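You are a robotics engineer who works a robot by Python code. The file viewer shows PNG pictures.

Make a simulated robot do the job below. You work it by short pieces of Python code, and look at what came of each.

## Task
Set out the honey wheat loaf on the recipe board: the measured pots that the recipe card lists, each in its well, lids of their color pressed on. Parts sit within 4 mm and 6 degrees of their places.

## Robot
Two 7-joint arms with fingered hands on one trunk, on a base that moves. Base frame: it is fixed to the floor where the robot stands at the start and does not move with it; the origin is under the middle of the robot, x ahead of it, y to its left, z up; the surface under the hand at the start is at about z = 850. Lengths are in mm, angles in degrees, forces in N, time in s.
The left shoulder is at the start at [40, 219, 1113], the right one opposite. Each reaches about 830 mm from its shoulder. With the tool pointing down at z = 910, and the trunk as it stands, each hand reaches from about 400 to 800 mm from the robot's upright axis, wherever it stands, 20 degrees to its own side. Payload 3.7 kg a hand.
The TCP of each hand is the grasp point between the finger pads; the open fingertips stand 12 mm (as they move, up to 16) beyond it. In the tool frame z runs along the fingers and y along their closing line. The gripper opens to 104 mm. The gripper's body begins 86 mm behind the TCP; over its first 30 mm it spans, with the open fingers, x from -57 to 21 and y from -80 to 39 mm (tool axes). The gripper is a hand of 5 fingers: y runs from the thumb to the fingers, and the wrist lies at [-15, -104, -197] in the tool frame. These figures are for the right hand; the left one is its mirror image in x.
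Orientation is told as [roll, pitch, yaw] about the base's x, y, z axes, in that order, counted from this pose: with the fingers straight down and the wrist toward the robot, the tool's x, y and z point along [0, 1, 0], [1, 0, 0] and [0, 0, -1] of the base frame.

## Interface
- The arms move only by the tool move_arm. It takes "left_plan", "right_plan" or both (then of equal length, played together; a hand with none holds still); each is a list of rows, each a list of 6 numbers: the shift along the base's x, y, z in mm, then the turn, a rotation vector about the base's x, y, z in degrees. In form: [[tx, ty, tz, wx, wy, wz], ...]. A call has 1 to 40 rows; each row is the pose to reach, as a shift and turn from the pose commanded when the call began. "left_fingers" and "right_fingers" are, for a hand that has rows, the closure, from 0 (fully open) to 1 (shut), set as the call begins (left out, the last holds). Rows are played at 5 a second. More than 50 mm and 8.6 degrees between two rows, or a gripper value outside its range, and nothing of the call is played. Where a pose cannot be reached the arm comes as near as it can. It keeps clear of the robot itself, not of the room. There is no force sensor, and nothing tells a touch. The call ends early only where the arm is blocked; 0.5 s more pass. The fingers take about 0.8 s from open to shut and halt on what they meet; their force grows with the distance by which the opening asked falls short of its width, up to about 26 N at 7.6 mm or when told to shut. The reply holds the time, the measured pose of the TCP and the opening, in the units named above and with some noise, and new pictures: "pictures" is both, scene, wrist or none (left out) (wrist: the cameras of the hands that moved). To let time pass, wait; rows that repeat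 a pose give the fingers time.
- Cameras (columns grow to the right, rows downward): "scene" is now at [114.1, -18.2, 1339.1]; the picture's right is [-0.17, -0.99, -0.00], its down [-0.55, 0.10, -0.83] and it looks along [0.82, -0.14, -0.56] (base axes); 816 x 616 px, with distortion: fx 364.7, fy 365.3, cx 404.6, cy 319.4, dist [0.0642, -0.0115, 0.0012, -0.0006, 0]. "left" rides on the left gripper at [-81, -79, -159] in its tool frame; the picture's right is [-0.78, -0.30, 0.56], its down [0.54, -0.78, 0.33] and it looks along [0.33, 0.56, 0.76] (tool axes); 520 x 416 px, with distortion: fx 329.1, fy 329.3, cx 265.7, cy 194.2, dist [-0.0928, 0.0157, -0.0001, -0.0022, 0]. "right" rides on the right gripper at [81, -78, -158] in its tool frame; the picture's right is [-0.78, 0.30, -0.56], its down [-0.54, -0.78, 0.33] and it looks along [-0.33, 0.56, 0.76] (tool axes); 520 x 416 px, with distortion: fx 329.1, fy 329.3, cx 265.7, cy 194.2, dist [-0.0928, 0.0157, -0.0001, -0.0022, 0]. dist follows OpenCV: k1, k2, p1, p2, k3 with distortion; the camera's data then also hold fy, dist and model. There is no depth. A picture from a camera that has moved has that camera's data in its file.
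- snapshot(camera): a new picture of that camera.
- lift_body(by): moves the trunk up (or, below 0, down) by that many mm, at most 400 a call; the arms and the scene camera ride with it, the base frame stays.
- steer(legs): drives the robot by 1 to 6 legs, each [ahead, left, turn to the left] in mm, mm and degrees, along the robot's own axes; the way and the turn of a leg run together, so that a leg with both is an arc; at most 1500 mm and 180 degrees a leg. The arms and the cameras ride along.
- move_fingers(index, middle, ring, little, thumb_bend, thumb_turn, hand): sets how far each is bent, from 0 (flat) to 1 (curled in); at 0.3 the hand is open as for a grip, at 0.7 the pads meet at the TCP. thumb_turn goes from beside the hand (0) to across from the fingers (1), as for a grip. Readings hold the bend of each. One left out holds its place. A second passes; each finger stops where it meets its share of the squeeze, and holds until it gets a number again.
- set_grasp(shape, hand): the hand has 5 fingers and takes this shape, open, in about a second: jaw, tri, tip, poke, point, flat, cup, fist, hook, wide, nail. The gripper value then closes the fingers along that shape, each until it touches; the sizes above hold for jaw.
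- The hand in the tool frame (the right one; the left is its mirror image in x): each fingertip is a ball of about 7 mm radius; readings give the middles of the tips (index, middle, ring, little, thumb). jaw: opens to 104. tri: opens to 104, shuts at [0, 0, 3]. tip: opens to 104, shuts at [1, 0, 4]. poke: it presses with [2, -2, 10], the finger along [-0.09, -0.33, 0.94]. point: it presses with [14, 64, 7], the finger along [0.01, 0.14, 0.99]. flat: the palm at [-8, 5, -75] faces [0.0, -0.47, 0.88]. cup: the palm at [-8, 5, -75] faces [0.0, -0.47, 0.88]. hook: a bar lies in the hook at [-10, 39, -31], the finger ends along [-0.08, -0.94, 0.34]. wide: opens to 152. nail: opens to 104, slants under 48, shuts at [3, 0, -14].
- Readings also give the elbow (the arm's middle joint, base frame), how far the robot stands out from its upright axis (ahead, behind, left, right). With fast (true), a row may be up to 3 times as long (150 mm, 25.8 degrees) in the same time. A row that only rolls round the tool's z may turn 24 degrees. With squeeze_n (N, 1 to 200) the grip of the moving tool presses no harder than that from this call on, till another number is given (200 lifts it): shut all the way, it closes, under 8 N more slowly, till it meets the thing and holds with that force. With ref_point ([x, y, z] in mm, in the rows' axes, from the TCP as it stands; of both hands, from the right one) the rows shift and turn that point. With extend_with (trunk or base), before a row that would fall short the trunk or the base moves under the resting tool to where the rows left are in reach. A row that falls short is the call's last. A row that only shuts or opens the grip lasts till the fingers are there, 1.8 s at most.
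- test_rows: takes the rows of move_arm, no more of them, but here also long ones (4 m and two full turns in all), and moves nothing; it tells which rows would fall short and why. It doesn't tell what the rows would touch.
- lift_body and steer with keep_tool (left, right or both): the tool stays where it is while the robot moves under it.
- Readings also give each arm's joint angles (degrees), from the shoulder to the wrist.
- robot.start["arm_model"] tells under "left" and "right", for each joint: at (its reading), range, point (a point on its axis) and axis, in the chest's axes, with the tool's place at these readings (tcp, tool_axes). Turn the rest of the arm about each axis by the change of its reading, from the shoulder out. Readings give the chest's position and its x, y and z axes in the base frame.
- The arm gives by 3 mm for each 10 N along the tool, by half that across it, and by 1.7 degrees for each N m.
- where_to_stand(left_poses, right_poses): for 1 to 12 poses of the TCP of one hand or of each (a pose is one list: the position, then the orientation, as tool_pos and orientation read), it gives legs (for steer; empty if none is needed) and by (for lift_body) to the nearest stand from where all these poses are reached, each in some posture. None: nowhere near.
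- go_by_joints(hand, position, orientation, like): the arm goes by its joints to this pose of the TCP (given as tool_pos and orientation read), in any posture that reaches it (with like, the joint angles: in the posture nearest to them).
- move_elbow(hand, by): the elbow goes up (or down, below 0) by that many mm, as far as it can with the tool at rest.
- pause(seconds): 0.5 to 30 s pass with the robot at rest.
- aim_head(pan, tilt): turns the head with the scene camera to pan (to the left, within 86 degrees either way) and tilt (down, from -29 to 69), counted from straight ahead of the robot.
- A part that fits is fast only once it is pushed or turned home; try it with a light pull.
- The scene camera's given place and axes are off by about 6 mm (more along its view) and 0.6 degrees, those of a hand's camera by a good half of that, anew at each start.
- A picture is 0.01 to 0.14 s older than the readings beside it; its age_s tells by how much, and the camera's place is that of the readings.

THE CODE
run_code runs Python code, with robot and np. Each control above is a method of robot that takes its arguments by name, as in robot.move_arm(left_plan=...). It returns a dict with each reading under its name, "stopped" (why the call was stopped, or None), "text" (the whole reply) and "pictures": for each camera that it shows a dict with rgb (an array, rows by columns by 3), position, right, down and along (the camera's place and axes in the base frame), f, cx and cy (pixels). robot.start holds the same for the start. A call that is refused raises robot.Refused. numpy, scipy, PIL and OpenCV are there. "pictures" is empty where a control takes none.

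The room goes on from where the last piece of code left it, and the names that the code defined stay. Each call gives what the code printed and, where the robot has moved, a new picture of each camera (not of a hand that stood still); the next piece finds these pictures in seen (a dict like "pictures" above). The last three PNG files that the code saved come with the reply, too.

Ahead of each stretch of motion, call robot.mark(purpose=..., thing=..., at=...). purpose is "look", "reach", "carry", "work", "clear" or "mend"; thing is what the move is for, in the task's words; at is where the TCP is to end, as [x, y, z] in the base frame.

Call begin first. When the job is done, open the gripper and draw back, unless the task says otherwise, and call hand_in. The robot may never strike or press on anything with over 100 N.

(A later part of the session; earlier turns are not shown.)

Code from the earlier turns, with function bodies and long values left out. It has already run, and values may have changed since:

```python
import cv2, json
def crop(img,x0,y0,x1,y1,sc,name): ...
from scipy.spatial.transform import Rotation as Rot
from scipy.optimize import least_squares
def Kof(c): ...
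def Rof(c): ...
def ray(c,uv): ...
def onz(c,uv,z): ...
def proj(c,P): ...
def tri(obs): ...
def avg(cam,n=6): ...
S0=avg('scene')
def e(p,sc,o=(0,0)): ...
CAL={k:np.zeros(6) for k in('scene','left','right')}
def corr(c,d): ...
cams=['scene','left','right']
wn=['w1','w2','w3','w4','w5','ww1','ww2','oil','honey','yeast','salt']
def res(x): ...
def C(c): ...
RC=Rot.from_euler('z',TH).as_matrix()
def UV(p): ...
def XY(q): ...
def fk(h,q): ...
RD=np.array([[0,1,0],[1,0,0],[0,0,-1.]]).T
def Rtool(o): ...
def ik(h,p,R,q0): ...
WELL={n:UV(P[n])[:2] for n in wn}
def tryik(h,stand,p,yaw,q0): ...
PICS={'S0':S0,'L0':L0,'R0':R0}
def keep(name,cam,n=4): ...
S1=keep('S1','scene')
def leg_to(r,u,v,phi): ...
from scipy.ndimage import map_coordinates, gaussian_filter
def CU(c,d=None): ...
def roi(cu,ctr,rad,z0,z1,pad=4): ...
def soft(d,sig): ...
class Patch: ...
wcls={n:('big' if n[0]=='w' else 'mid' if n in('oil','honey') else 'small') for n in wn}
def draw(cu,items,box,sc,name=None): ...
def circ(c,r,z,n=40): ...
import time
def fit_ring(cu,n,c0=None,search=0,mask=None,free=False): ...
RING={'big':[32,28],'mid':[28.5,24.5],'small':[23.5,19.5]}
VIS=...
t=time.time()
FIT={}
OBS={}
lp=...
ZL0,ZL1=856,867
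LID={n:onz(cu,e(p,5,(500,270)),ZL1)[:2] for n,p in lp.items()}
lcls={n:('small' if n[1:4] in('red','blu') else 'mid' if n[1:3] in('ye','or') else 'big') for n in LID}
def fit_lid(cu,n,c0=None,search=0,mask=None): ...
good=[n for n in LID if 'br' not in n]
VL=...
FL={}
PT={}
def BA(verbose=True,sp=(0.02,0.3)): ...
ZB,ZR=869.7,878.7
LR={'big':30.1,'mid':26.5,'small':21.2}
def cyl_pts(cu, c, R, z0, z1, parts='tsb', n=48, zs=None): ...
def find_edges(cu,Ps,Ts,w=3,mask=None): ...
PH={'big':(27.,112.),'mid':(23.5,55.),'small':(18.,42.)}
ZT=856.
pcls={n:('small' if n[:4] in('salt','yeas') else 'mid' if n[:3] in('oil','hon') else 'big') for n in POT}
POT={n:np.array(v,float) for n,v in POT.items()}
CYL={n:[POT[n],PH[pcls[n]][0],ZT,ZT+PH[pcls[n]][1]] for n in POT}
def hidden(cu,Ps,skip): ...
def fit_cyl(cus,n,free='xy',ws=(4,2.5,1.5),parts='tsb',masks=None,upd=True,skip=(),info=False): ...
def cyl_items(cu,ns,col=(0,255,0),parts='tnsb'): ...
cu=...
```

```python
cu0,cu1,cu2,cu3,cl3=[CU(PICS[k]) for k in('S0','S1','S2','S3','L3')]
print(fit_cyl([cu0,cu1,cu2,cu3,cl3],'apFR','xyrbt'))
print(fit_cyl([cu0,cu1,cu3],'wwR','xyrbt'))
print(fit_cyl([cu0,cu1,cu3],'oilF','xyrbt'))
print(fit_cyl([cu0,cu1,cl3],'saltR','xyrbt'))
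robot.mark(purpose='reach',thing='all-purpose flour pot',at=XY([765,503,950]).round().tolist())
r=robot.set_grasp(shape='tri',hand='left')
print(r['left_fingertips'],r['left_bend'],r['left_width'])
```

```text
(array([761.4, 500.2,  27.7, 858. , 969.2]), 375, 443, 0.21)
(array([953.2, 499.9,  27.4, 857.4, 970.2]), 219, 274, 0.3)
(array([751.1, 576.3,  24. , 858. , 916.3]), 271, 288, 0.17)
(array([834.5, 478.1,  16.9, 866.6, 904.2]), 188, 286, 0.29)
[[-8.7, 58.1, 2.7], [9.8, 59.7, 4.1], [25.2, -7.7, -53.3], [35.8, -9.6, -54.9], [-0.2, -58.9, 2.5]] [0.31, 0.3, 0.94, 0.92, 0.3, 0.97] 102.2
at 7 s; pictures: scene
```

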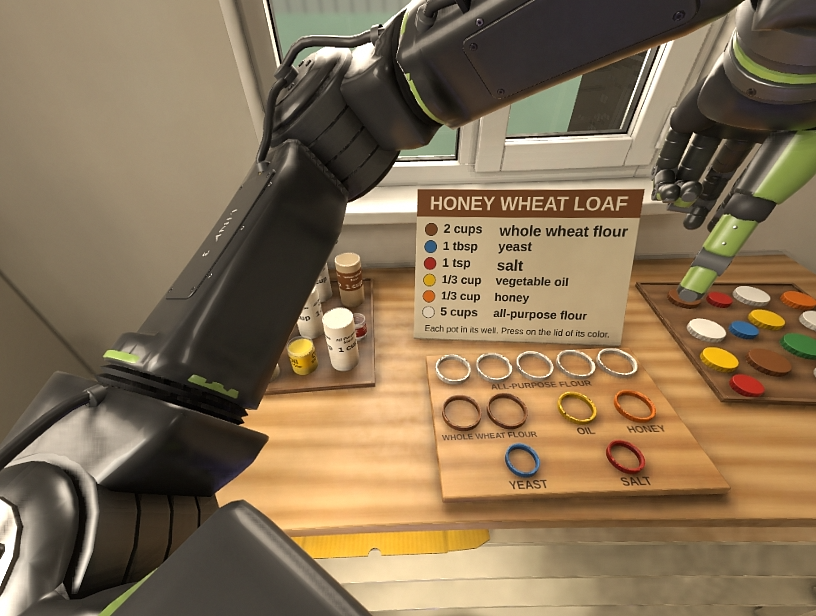

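```python
from scipy.spatial.transform import Slerp
LAST={'r':r}
def meas(h,r=None):
    r=r or LAST['r']; return UV(r[h+'_tool_pos']), RC.T@Rtool(r[h+'_orientation'])
def rpy(R): return Rot.from_matrix(R@RD.T).as_euler('xyz',degrees=True)
CMD={h:meas(h) for h in('left','right')}
def plan(p0,R0,wps,R1=None,vmax=40,acc=14,rad=40,vend=None,rot=(0,1),wmax=7.0):
    # rounded polyline, eased in and out; returns positions and rotations per row
    W=[np.array(p0,float)]+[np.array(w,float) for w in wps]; pts=[W[0]]
    for i in range(1,len(W)-1):
        a,b,c=W[i-1],W[i],W[i+1]; ri=rad[i-1] if hasattr(rad,'__len__') else rad
        la,lc=np.linalg.norm(a-b),np.linalg.norm(c-b)
        A=b+(a-b)/la*min(ri,la*(.5 if i>1 else .9)); B=b+(c-b)/lc*min(ri,lc*(.5 if i<len(W)-2 else .9))
        for t in np.linspace(0,1,15): pts.append((1-t)**2*A+2*t*(1-t)*b+t*t*B)
    pts.append(W[-1]); pts=np.array(pts); sl=np.r_[0,np.cumsum(np.linalg.norm(np.diff(pts,axis=0),axis=1)+1e-9)]; L=sl[-1]
    R1=R0 if R1 is None else R1; rv=Rot.from_matrix(R1@R0.T).as_rotvec(); ang=np.degrees(np.linalg.norm(rv))
    ss=np.linspace(0,L,400); Pp=np.stack([np.interp(ss,sl,pts[:,k]) for k in range(3)],1)
    x=np.clip((ss/L-rot[0])/(rot[1]-rot[0]),0,1); fr=.5*x+.5*x*x*(3-2*x); ds=ss[1]
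    v=np.minimum(vmax,wmax/np.maximum(np.gradient(fr*ang,ds),1e-9))
    Ps=gaussian_filter(Pp,(4,0),mode='nearest'); k=np.linalg.norm(np.gradient(np.gradient(Ps,ds,axis=0),ds,axis=0),axis=1); k[:14]=0;k[-14:]=0
    v=np.minimum(v,np.sqrt(1.3*acc/np.maximum(k,1e-9)))
    v[0]=min(v[0],.5); v[-1]=min(v[-1],.5)
    for i in range(1,400): v[i]=min(v[i],np.sqrt(v[i-1]**2+2*acc*ds))
    for i in range(398,-1,-1): v[i]=min(v[i],np.sqrt(v[i+1]**2+2*acc*.7*ds))
    T=np.r_[0,np.cumsum(2*ds/(v[1:]+v[:-1]))]; n=int(np.ceil(T[-1])); tt=np.arange(1,n+1)*T[-1]/n
    s_=np.interp(tt,T,ss); pos=np.stack([np.interp(s_,ss,Pp[:,k]) for k in range(3)],1)
    return pos,[Rot.from_rotvec(rv*f).as_matrix()@R0 for f in np.interp(s_,ss,fr)]
def rows_of(h,pos,Rs):
    p0,R0=CMD[h]
    return [[float(x) for x in np.r_[XY(p-p0),np.degrees(XY(Rot.from_matrix(R@R0.T).as_rotvec()))]] for p,R in zip(pos,Rs)]
def report(h):
    r=LAST['r']; p,R=meas(h); pc,Rc=CMD[h]
    print(f"{h} t={r['time_s']} at {p} rpy {rpy(R)} off {p-pc} rot {np.degrees(Rot.from_matrix(R@Rc.T).as_rotvec())} w={r[h+'_width']} q={np.round(r[h+'_joint angles'])} chest z {r['chest position'][2]}",'STOPPED '+str(r['stopped']) if r['stopped'] else '')
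def play(h,pos,Rs,fingers=None,**kw):
    a={h+'_plan':rows_of(h,pos,Rs)}
    if fingers is not None: a[h+'_fingers']=float(fingers)
    r=robot.move_arm(**a,**kw); LAST['r']=r; CMD[h]=(np.array(pos[-1],float),Rs[-1]); report(h)
    if r['stopped']: print(r['text']); raise RuntimeError('stopped')
    return r
def go(h,wps,yaw=None,fingers=None,R1=None,test=False,kw={},**k):
    p0,R0=CMD[h]
    if yaw is not None: R1=Rtool([0,0,yaw])
    pos,Rs=plan(p0,R0,wps,R1,**k)
    if test: print(len(pos),'rows',robot.test_rows(**{h+'_plan':rows_of(h,pos,Rs)})['text']); return pos,Rs
    return play(h,pos,Rs,fingers,**kw)
def mark(purpose,thing,p): robot.mark(purpose=purpose,thing=thing,at=[float(x) for x in XY(p).round()])
def shot(name,h,n=4):
    c=keep(name,h,n); c['read']={k:v for k,v in LAST['r'].items() if k not in('pictures','text')}; return c
c=CYL['apFR'][0]
pos,Rs=go('left',[[c[0],c[1],1075],[c[0],c[1],1020]],yaw=-10,test=True,rad=60,rot=(0,.85))
print(pos)
```

```text
16 rows every row is in reach
left fingertips at the last pose, as now bent (base frame): [[915.0, 253.0, 1018.0], [924.0, 269.0, 1017.0], [871.0, 312.0, 1074.0], [873.0, 323.0, 1076.0], [813.0, 311.0, 1019.0]]
[[ 521.   156.9 1240.8]
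 [ 532.3  173.1 1233. ]
 [ 551.   199.7 1220.1]
 [ 572.2  229.9 1205.5]
 [ 593.4  260.2 1190.9]
 [ 614.6  290.5 1176.3]
 [ 635.8  320.8 1161.6]
 [ 657.   351.1 1147. ]
 [ 678.2  381.3 1132.4]
 [ 699.4  411.6 1117.8]
 [ 720.6  441.9 1103.1]
 [ 741.3  471.5 1086.7]
 [ 755.5  491.6 1063.1]
 [ 760.6  499.  1040.3]
 [ 761.4  500.2 1025.4]
 [ 761.4  500.2 1020. ]]
at 7 s; pictures: scene
```

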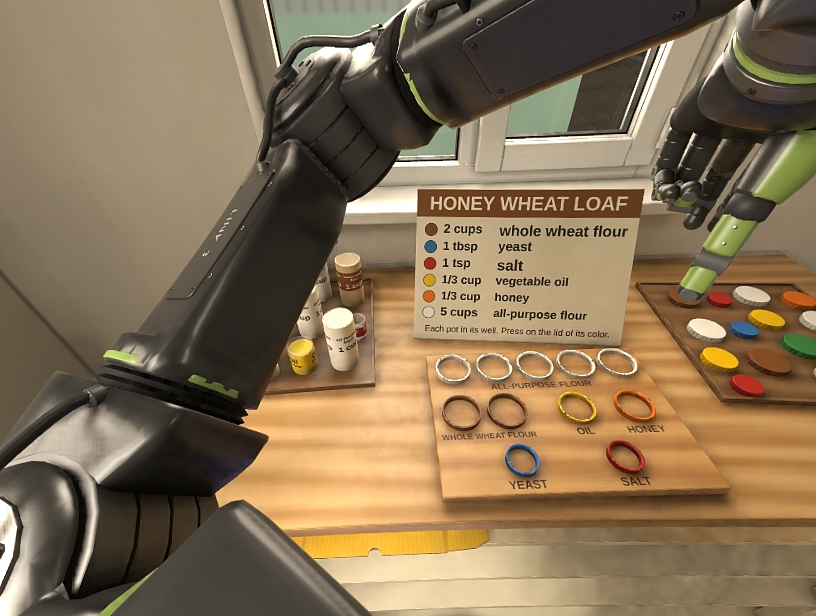

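```python
mark('reach','all-purpose flour pot',[c[0],c[1],950])
play('left',pos,Rs,fingers=0.2)
print(LAST['r']['left_fingertips'])
L4=shot('L4','left'); S4=keep('S4','scene')
cu=CU(L4); draw(cu,cyl_items(cu,POT),(0,0,520,416),3,'a.png')
```

```text
left t=11.2 at [ 761.2  501.2 1021.4] rpy [ -0.3   0.3 -10.2] off [-0.2  1.1  1.4] rot [-0.2  0.3 -0.2] w=85.5 q=[ 99.  90. -92. 123.  62. -77.  61.] chest z 1183.6 
[[-9.1, 48.7, 3.4], [8.7, 48.6, 4.2], [25.4, -6.7, -54.8], [35.0, -8.0, -62.2], [0.6, -49.2, 2.9]]
at 11 s; pictures: scene, left, a.png
```

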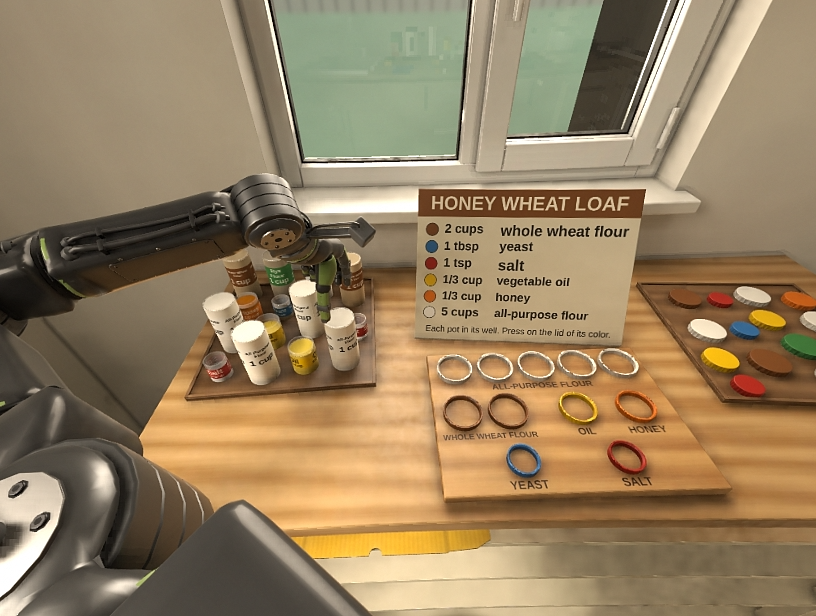

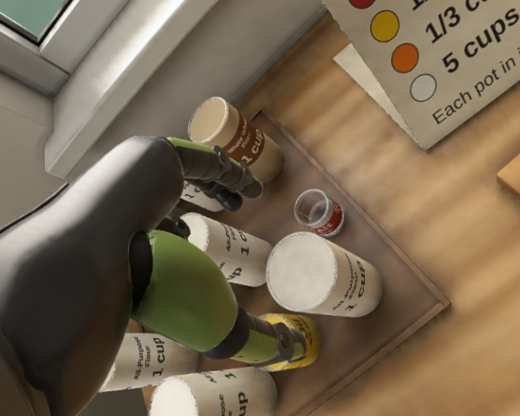

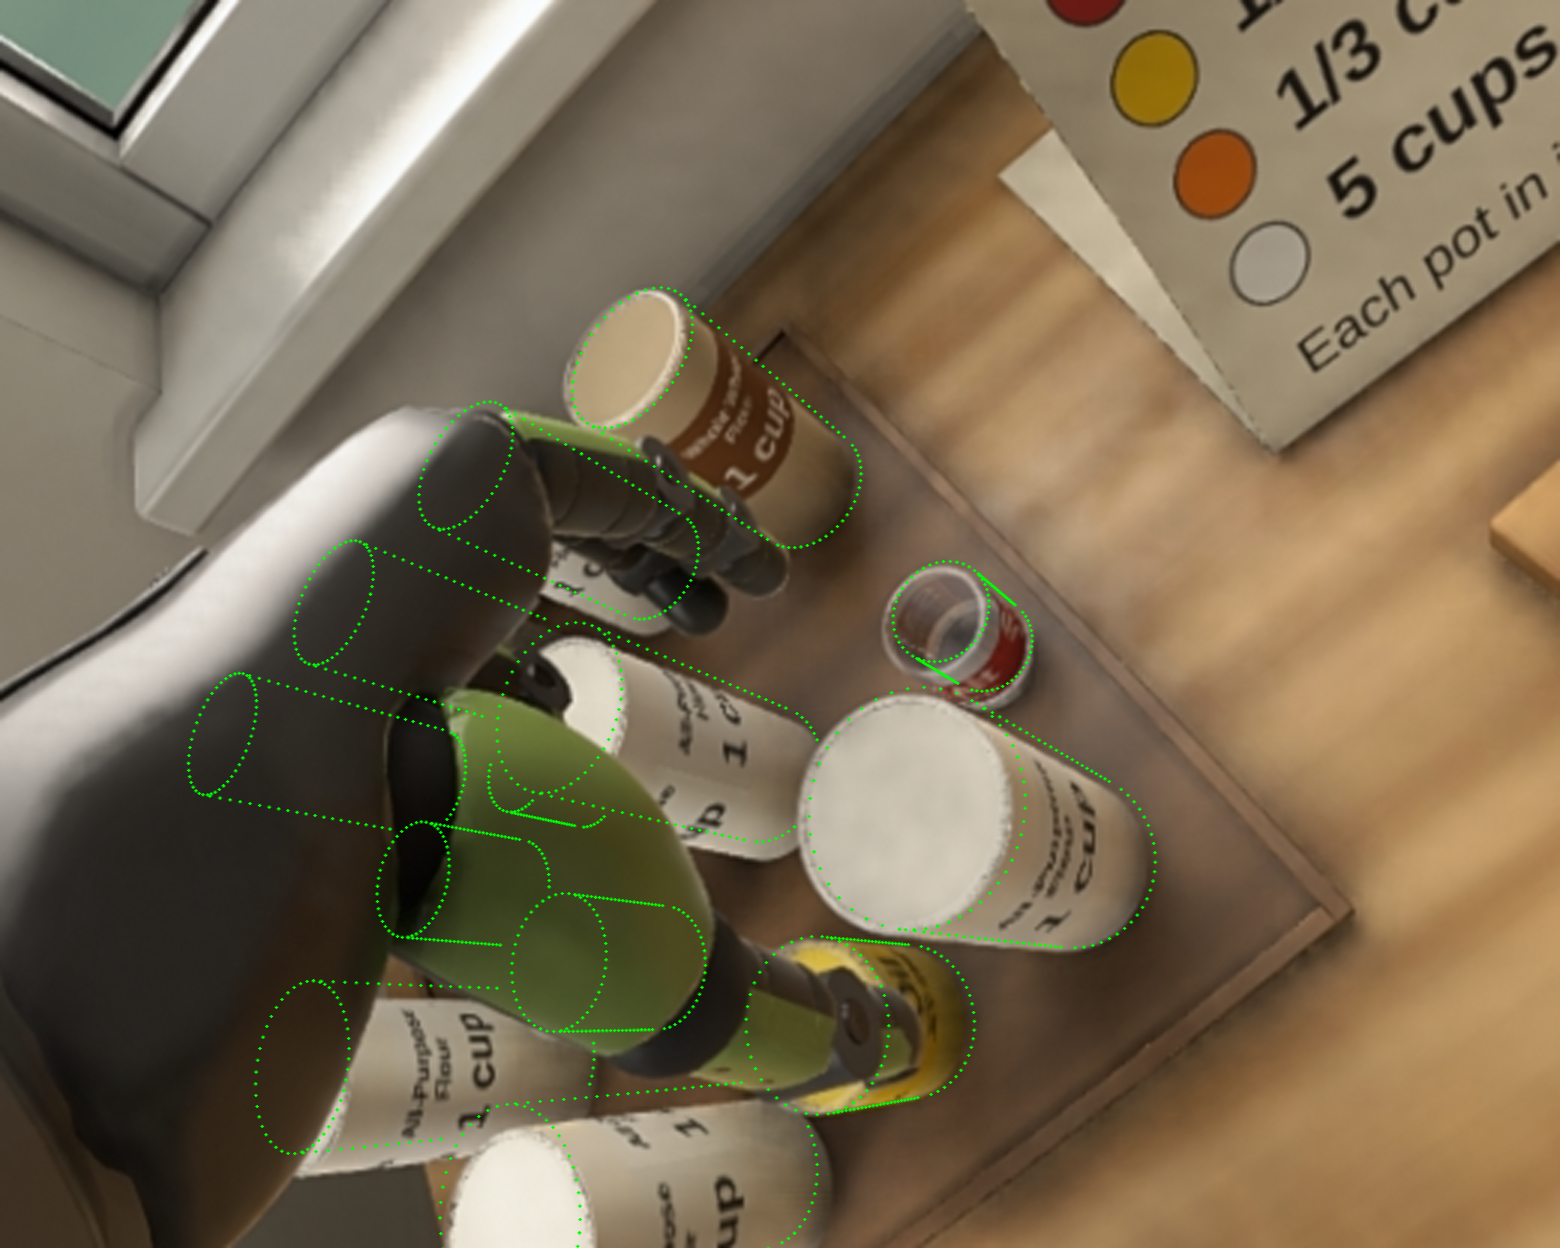

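```python
def blob(c,uv,rad):
    # centre of a round mark by an ellipse fit to its outline
    im=c['rgb'].astype(float); ctr=np.array(uv,float)
    for it in range(3):
        t=np.linspace(0,2*np.pi,40,endpoint=False); rs=np.arange(.45*rad,1.5*rad,.1)
        xy=ctr+rs[None,:,None]*np.c_[np.cos(t),np.sin(t)][:,None]
        pr=np.stack([map_coordinates(im[...,k],[xy[...,1],xy[...,0]],order=1) for k in range(3)],-1).sum(2)
        g=gaussian_filter(pr,(0,5),order=(0,1),mode='nearest'); i=g.argmax(1)
        el=cv2.fitEllipse(xy[np.arange(40),i].astype(np.float32)); ctr=np.array(el[0])
    return ctr,np.round(el[1],1)
dots={'dw':{'L4':((423.5,88),14),'L0':((230.5,102),5.8),'S3':((428,312.5),6.3),'S4':((428.5,312.5),6.3),'S1':((601.5,247.5),6.5),'S0':((305,293),5.3)},
'do':{'L4':((405,58),14),'L0':((222,88.5),5.8),'S3':((428.5,296.5),6.3),'S4':((429,296.5),6.3),'S1':((611.5,234),6.5),'S0':((305.5,279.5),5.3)},
'dy':{'L4':((384.5,26),15),'L0':((213,74),6),'S3':((429,280),6.3),'S4':((430,280),6.3),'S1':((622,219),6.5)}}
for n,d in dots.items():
    for nm,(uv,rd) in d.items():
        b=blob(PICS[nm],uv,rd); OBS[nm,n]=b[0]; print(n,nm,(b[0]-uv).round(1),b[1],end=' | ')
print()
def add_rings(nm,ns,mask=None):
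    cu=CU(PICS[nm]); out=[]
    for n in ns:
        c,rm,ok=fit_ring(cu,n,mask=mask); out.append(f"{n}:{(c-WELL[n]).round(1)}/{rm:.0f}")
        OBS[nm,n]=proj(cu,[c[0],c[1],(ZB+ZR)/2])[0]
    print(nm,' '.join(out))
add_rings('S4',wn)
BA(False)
print({n:PT[n] for n in('dw','do','dy','w5','w1')})
cl4=CU(L4); cs4=CU(S4); cu0,cu1=CU(S0),CU(S1)
print('L4 only',fit_cyl([cl4],'apFR','xyrbt',parts='tnsb',upd=False))
print('L4+S4',fit_cyl([cl4,cl4,cs4,cu0],'apFR','xyrbt',parts='tnsb'))
def tips(h,r=None):
    p,R=meas(h,r); return p+np.array((r or LAST['r'])[h+'_fingertips'])@R.T
T=tips('left')
def ball(cu,p,rad=7):
    d=p-cu['position']; d/=np.linalg.norm(d); a=np.cross(d,[0,0,1.]); a/=np.linalg.norm(a); b=np.cross(d,a); t=np.linspace(0,2*np.pi,30)
    return p+rad*(np.outer(np.cos(t),a)+np.outer(np.sin(t),b))
draw(cl4,cyl_items(cl4,['apFR'])+[(ball(cl4,T[i]),(255,0,0)) for i in(0,1,4)],(190,160,400,390),6,'a.png')
draw(cs4,cyl_items(cs4,POT)+[(ball(cs4,T[i]),(255,0,0)) for i in(0,1,4)],(180,230,390,410),6,'b.png');
```

```text
dw L4 [-0.7 -0.7] [25.5 30.7] | dw L0 [-0.   0.1] [11.6 13.4] | dw S3 [ 0.  -0.6] [13.1 13.4] | dw S4 [ 0.4 -1. ] [12.9 13.4] | dw S1 [-0.2  0.6] [12.5 14.7] | dw S0 [-0.3  0.2] [11.2 11.7] | do L4 [-0.4 -0.3] [26.9 31.7] | do L0 [-0.1 -0.3] [10.8 12.8] | do S3 [-0.  -0.6] [12.7 12.9] | do S4 [ 0.4 -0.8] [12.5 12.9] | do S1 [-0.6 -0.4] [11.9 14.6] | do S0 [-0.  -0.2] [10.4 11.2] | dy L4 [-0.1 -0.2] [29.1 33.6] | dy L0 [ 0.  -0.1] [11.8 14. ] | dy S3 [ 0.  -0.2] [13.1 13.2] | dy S4 [ 0.  -0.5] [13.  13.4] | dy S1 [-1.  -0.3] [12.3 15.6] | 
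S4 w1:[ 0.1 -1. ]/21 w2:[-0.4 -0.5]/19 w3:[-0.3 -0.5]/21 w4:[-0.3 -0.7]/21 w5:[-0.4 -0.6]/21 ww1:[-0.4 -0.6]/17 ww2:[-0.1 -0.7]/13 oil:[-0.4 -0.6]/17 honey:[-0.3 -0.6]/15 yeast:[-0.3 -0.4]/16 salt:[ 0.2 -0.8]/15
scene [0.26, -0.35, 0.51, -0.89, 5.88, -11.6] +- [0.06, 0.06, 0.05, 0.87, 1.85, 1.53]
left [-0.11, 0.3, -0.06, 5.59, -0.62, 4.62] +- [0.06, 0.09, 0.07, 1.62, 1.0, 1.78]
right [-0.11, 0.0, -0.14, 2.1, -0.47, -7.05] +- [0.09, 0.11, 0.08, 1.57, 1.17, 1.98]
{'L0': 0.09, 'L2': 0.16, 'L3': 0.13, 'L4': 0.08, 'R0': 0.1, 'R3': 0.07, 'S0': 0.07, 'S1': 0.07, 'S2': 0.08, 'S3': 0.07, 'S4': 0.08}
{'dw': array([850.1, 329.8, 900.8]), 'do': array([866.8, 328.3, 930. ]), 'dy': array([883.7, 326.8, 959.1]), 'w5': array([721.9, -12. , 873.7]), 'w1': array([715.3, 292.6, 873.8])}
L4 only (array([761.1, 502.3,  27.7, 858.4, 969.9]), 104, 120, 0.11)
L4+S4 (array([761.4, 502.5,  27.8, 856.9, 969.2]), 317, 475, 0.29)
at 11 s; pictures: a.png, b.png
```

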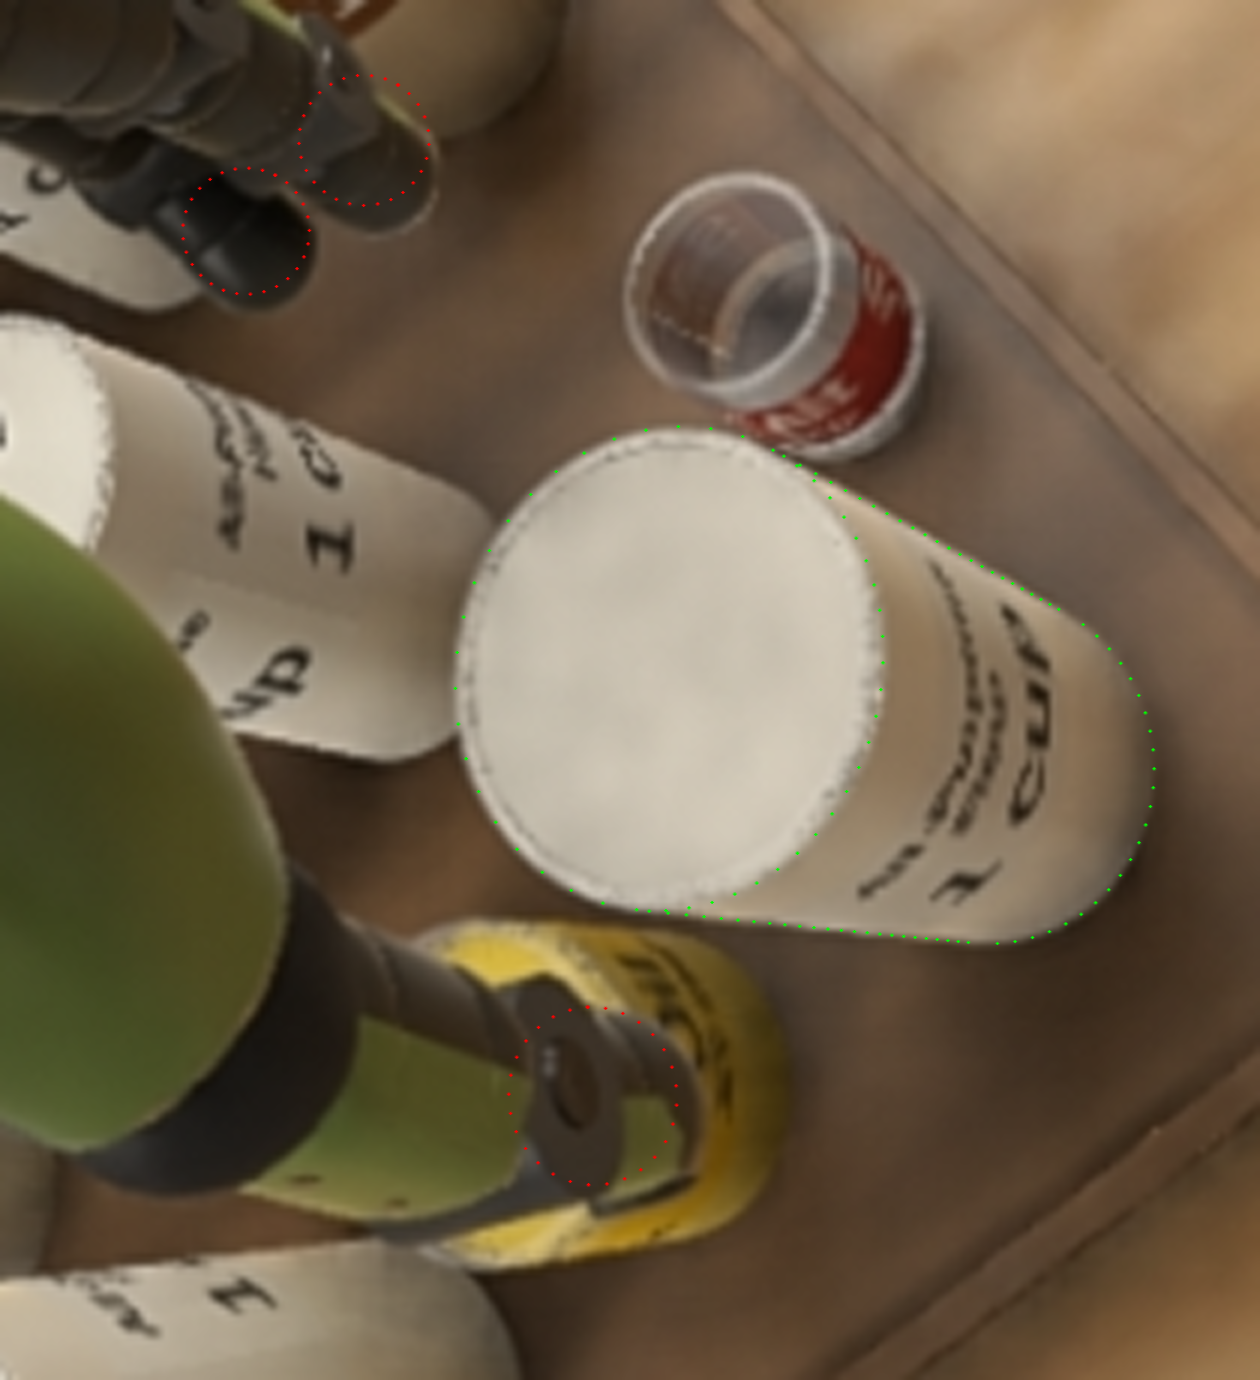

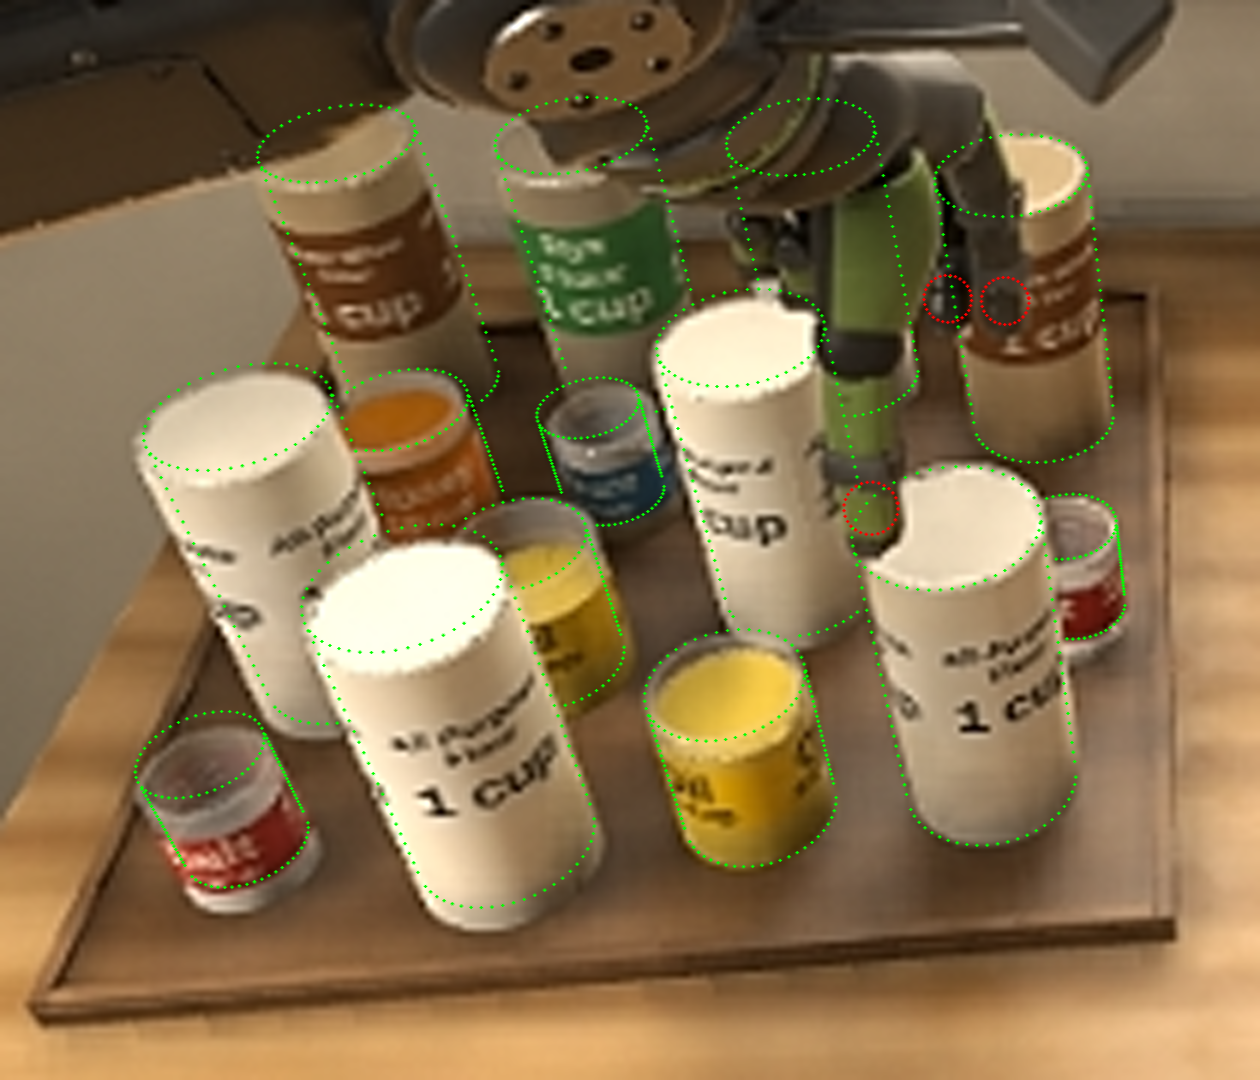

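```python
ZT=857.5
PH={'big':(27.6,112.),'mid':(24,58.5),'small':(18.8,43.)}
for n in POT:
    if n!='apFR':
        c=CYL[n][0]+([-5,2] if n not in('wwR','oilF','saltR') else 0)
        CYL[n]=[c,PH[pcls[n]][0],ZT,ZT+PH[pcls[n]][1]]
for n in['apFL','oilF','saltL','apMR','saltR','apML','oilM','yeast','honey','wwR','apB','rye','wwL']:
    print(n,fit_cyl([cu0,cu1,cs4]+([cl4,cl4] if n in('saltR','wwR') else []),n,'xy',ws=(3,2,1.5),parts='tnsb'),fit_cyl([cu0,cu1,cs4],n,'xyrt',ws=(1.5,),parts='tnsb',upd=False)[0])
c=CYL['apFR'][0]
go('left',[[c[0],c[1]-.5,951]],vmax=25)
L5=shot('L5','left')
def grip(h,f,n=None):
    kw={} if n is None else dict(squeeze_n=n)
    r=play(h,[CMD[h][0]],[CMD[h][1]],f,**kw); print('tips',[r[h+'_fingertips'][i] for i in(0,1,4)]); return r
grip('left',1,12)
L6=shot('L6','left');S6=keep('S6','scene')
cl=CU(L6); print(fit_cyl([CU(L5)],'apFR','xy',parts='tnsb',upd=False),fit_cyl([cl],'apFR','xy',parts='tnsb',upd=False))
draw(cl,cyl_items(cl,['apFR']),(0,0,520,416),3,'a.png');
```

```text
apFL (array([732.7, 651.1,  27.6, 857.5, 969.5]), 261, 360, 0.26) [732.9 651.2  27.6 857.5 969. ]
oilF (array([750.1, 576.6,  24. , 857.5, 916. ]), 299, 354, 0.22) [750.4 576.8  24.1 857.5 915.4]
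saltL (array([735.6, 732.1,  18.8, 857.5, 900.5]), 250, 359, 0.29) [735.2 731.7  19.  857.5 901.1]
apMR (array([851.5, 579.6,  27.6, 857.5, 969.5]), 205, 256, 0.21) [851.4 579.7  27.4 857.5 969.5]
saltR (array([836.4, 481.8,  18.8, 857.5, 900.5]), 292, 522, 0.42) [836.1 481.9  18.7 857.5 901.1]
apML (array([815.8, 727.8,  27.6, 857.5, 969.5]), 167, 220, 0.22) [816.8 728.6  27.5 857.5 968.7]
oilM (array([818.3, 655.8,  24. , 857.5, 916. ]), 175, 224, 0.24) [818.  655.4  23.7 857.5 916.3]
yeast (array([905.9, 653.1,  18.8, 857.5, 900.5]), 166, 214, 0.25) [903.1 651.7  18.4 857.5 902.9]
honey (array([894.8, 720.5,  24. , 857.5, 916. ]), 118, 182, 0.34) [893.8 719.1  23.2 857.5 916.4]
wwR (array([954.8, 501.9,  27.6, 857.5, 969.5]), 365, 553, 0.33) [952.5 500.5  27.1 857.5 970. ]
apB (array([974.3, 580.6,  27.6, 857.5, 969.5]), 188, 259, 0.26) [975.3 581.1  27.7 857.5 968.8]
rye (array([977.7, 663.8,  27.6, 857.5, 969.5]), 183, 215, 0.19) [977.2 663.5  27.4 857.5 969.8]
wwL (array([978.5, 749.4,  27.6, 857.5, 969.5]), 220, 259, 0.21) [978.1 749.1  27.2 857.5 969.5]
left t=12.7 at [762.7 503.9 952.4] rpy [ -0.3   0.3 -10.2] off [1.2 1.9 1.4] rot [-0.2  0.3 -0.2] w=85.5 q=[ 91.  91. -98. 123.  53. -67.  67.] chest z 1183.6 
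left t=15.2 at [761.6 503.6 952.5] rpy [ -0.3   0.3 -10.2] off [0.1 1.6 1.5] rot [-0.2  0.3 -0.2] w=45.2 q=[ 91.  91. -98. 123.  53. -67.  67.] chest z 1183.6 
tips [[-8.8, 25.5, 4.0], [8.8, 23.9, 4.3], [0.1, -37.1, 2.8]]
(array([760.5, 501.9,  27.8, 856.9, 969.2]), 86, 109, 0.2) (array([759.8, 502.3,  27.8, 856.9, 969.2]), 72, 91, 0.21)
at 15 s; pictures: scene, left, a.png
```

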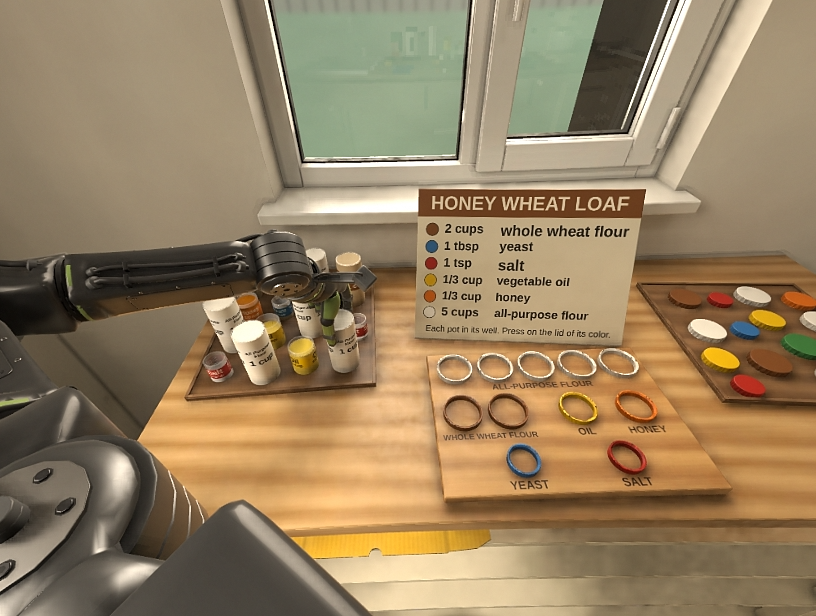

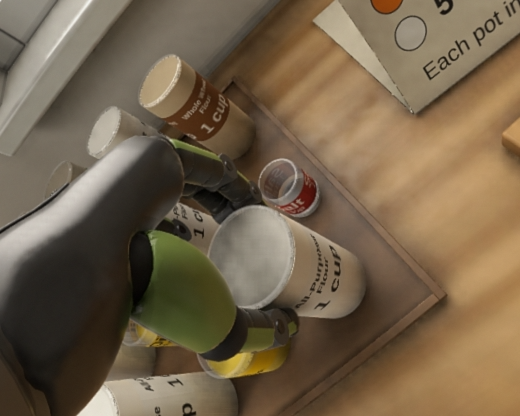

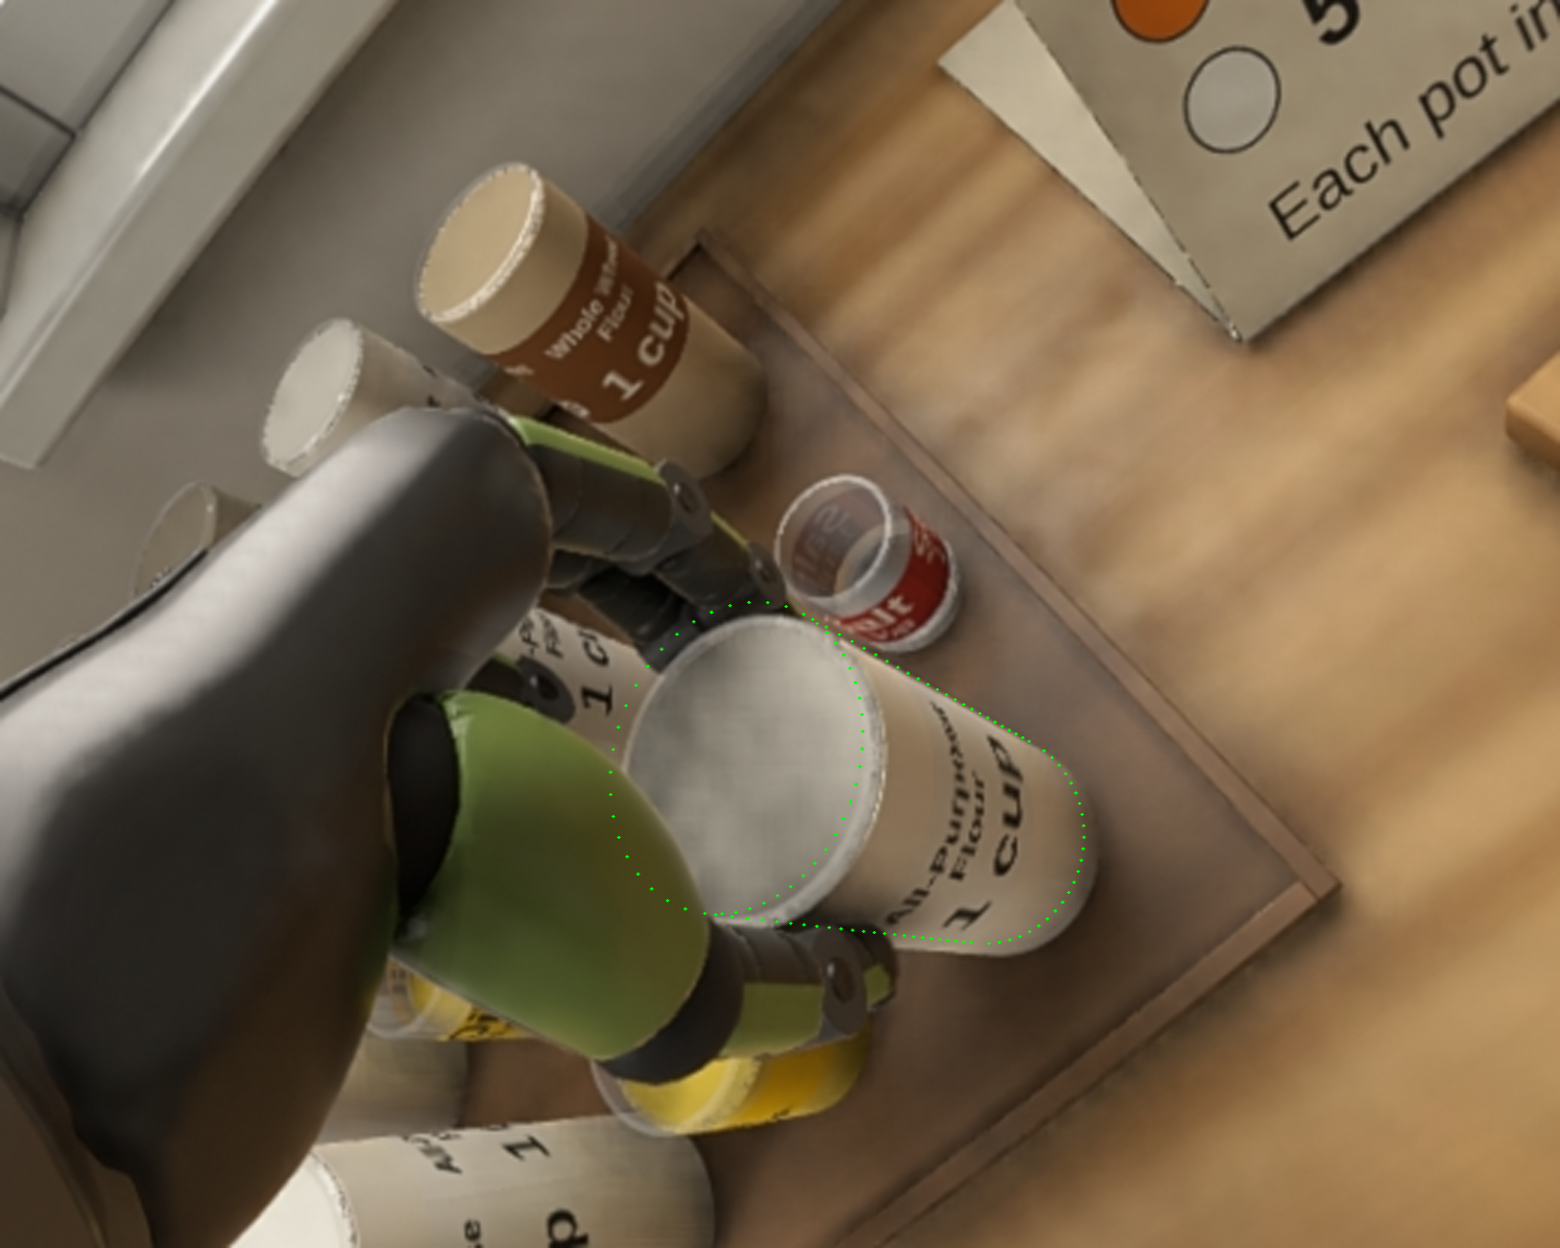

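```python
def handmask(c,fingers=True):
    h=c['cam']; m=np.ones((416,520),np.uint8); cu=CU(c); T=tips(h,c['read'])
    if h=='left':
        poly=[(0,228),(60,181),(128,132),(170,133),(186,172),(184,205),(194,235),(217,253),(240,303),(242,345),(205,364),(134,322),(128,352),(88,416),(0,416)]; b=(228,333); k=(178,165)
    else:
        poly=[(520,250),(430,175),(378,133),(338,134),(323,175),(330,210),(305,225),(270,285),(272,325),(300,340),(368,305),(380,345),(420,416),(520,416)]; b=(283,318); k=(335,165)
    cv2.fillPoly(m,[np.array(poly,np.int32)],0); q=proj(cu,T)
    cv2.line(m,b,tuple(int(x) for x in q[4]),0,46)
    return m>0
def in_frame(cu,p,R):
    c2=dict(cu); c2['position']=(cu['position']-p)@R
    for k in('right','down','along'): c2[k]=cu[k]@R
    return c2
def tiltR(a): return Rot.from_rotvec(np.radians([a[0],a[1],0])).as_matrix()
def fit_free(cus,top,R,H,tilt=(0,0),free='xyzab',ws=(6,4,2.5,1.5),parts='tnsb',masks=None,prior=None):
    # cylinder with the middle of its top at top, tilted by a rotation vector (a,b)
    v=np.r_[top,tilt,R,H].astype(float); v0=v.copy(); ix=['xyzabrh'.index(k) for k in free]; pw=np.array([.01,.01,.01,.02,.02,.01,.01]) if prior is None else np.array(prior)
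    def geo(cu,u):
        Ro=tiltR(u[3:5]); Ps,Ts,K=cyl_pts(in_frame(cu,u[:3],Ro),np.zeros(2),u[5],-u[6],0,parts,n=64); return Ps@Ro.T+u[:3],Ts@Ro.T
    for w in ws:
        E=[find_edges(cu,*geo(cu,v),w,None if masks is None else masks[j]) for j,cu in enumerate(cus)]
        def f(x):
            u=v.copy();u[ix]+=x
            return np.concatenate([((proj(cu,geo(cu,u)[0])-q)*nr).sum(1)*wt for cu,(q,nr,wt) in zip(cus,E)]+[((u-v0)*pw)[ix]])
        o=least_squares(f,np.zeros(len(ix)),loss='cauchy',f_scale=w/5); v[ix]+=o.x
    wt=np.concatenate([x[2] for x in E]); r=o.fun[:len(wt)][wt>0]
    return v,(int((np.abs(r)<.5).sum()),len(r),round(float(np.median(np.abs(r))),2)),[geo(cu,v)[0] for cu in cus]
def to_tool(h,v,r=None):
    p,R=meas(h,r); return (v[:3]-p)@R,(tiltR(v[3:5])[:,2])@R
c=CYL['apFR'][0]
for nm in('L4','L5'):
    print(nm,fit_free([CU(PICS[nm])],[c[0],c[1],969.5],27.7,112,masks=[handmask(PICS[nm])])[:2])
v,q,g=fit_free([cl],[c[0]-4,c[1],969.5],27.7,112,masks=[handmask(L6)]); print(v,q,to_tool('left',v))
im=dict(cl); im['rgb']=(cl['rgb']*(.6+.4*handmask(L6)[...,None])).astype(np.uint8)
draw(im,[(g[0],(0,255,0))],(160,130,400,380),5,'a.png')
crop(L6['rgb'],250,150,330,230,10,'b.png')
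```

```text
L4 (array([761.3, 502.4, 969.6,  -0. ,   0. ,  27.7, 112. ]), (138, 158, 0.12))
L5 (array([760.2, 501.9, 970.1,  -0.2,   0. ,  27.7, 112. ]), (127, 141, 0.18))
[754.8 500.1 971.9   0.3  -0.8  27.7 112. ] (102, 114, 0.17) (array([ -4.7,  -6.2, -19.3]), array([-0., -0., -1.]))
at 15 s; pictures: a.png, b.png
```

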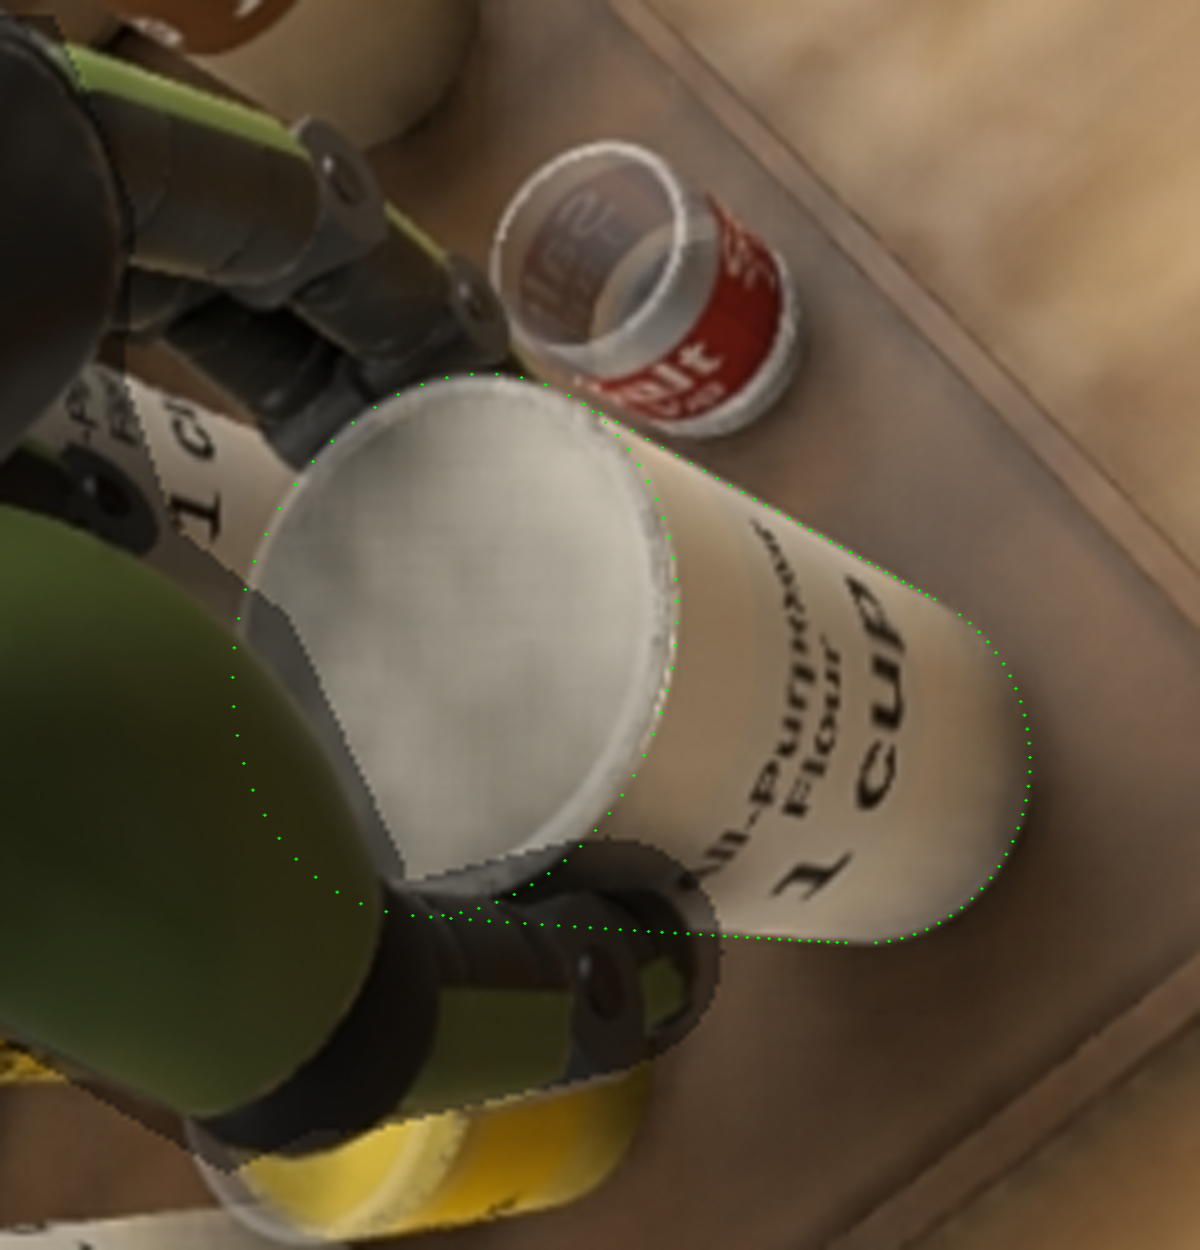

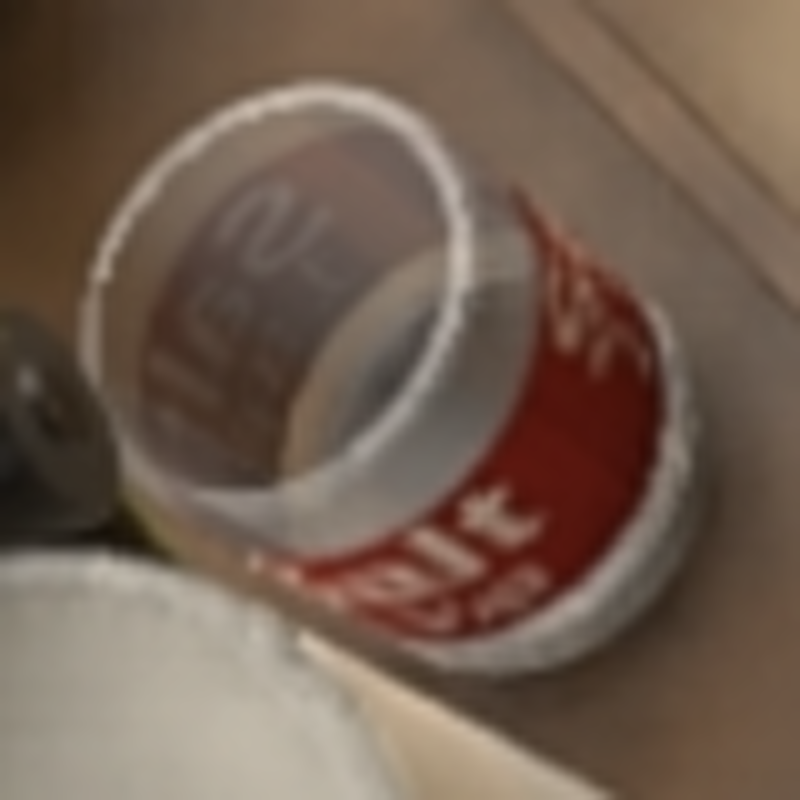

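```python
CYL.pop('apFR')
held=np.array([-3.5,-5.5,-17.5])
def tcp_for(top,yaw,held): return np.array(top,float)-Rtool([0,0,yaw])@held
w=WELL['w5']; yaw=-42
tg=tcp_for([w[0],w[1],ZR+9+112],yaw,held); p0=CMD['left'][0]
mark('carry','all-purpose flour pot',tg-[0,0,18])
wps=[p0+[0,0,55],[tg[0],tg[1],1008],tg]
go('left',wps,yaw=yaw,rad=[35,22],rot=(.08,.92),vmax=38,acc=11)
L7=shot('L7','left'); S7=keep('S7','scene'); cl=CU(L7); p,R=meas('left')
v,q,g=fit_free([cl],p+R@held,27.7,112,masks=[handmask(L7)]); print(v,q,to_tool('left',v))
draw(cl,[(g[0],(0,255,0))]+[(circ(WELL[n],rr,ZR),(255,0,0)) for n in wn for rr in RING[wcls[n]]],(120,100,520,416),4,'a.png');
```

```text
left t=20.6 at [728.6 -12.4 981.4] rpy [ -0.1   0.1 -42.2] off [-0.1  0.9 -0.8] rot [-0.   0.1 -0.2] w=44.0 q=[ 93.   1. -96.  43.  71. -59.  44.] chest z 1175.9 
[721.3 -11.9 999.1   0.1   0.1  27.7 112. ] (96, 115, 0.17) (array([ -4.5,  -5.7, -17.7]), array([-0., -0., -1.]))
at 21 s; pictures: scene, left, a.png
```

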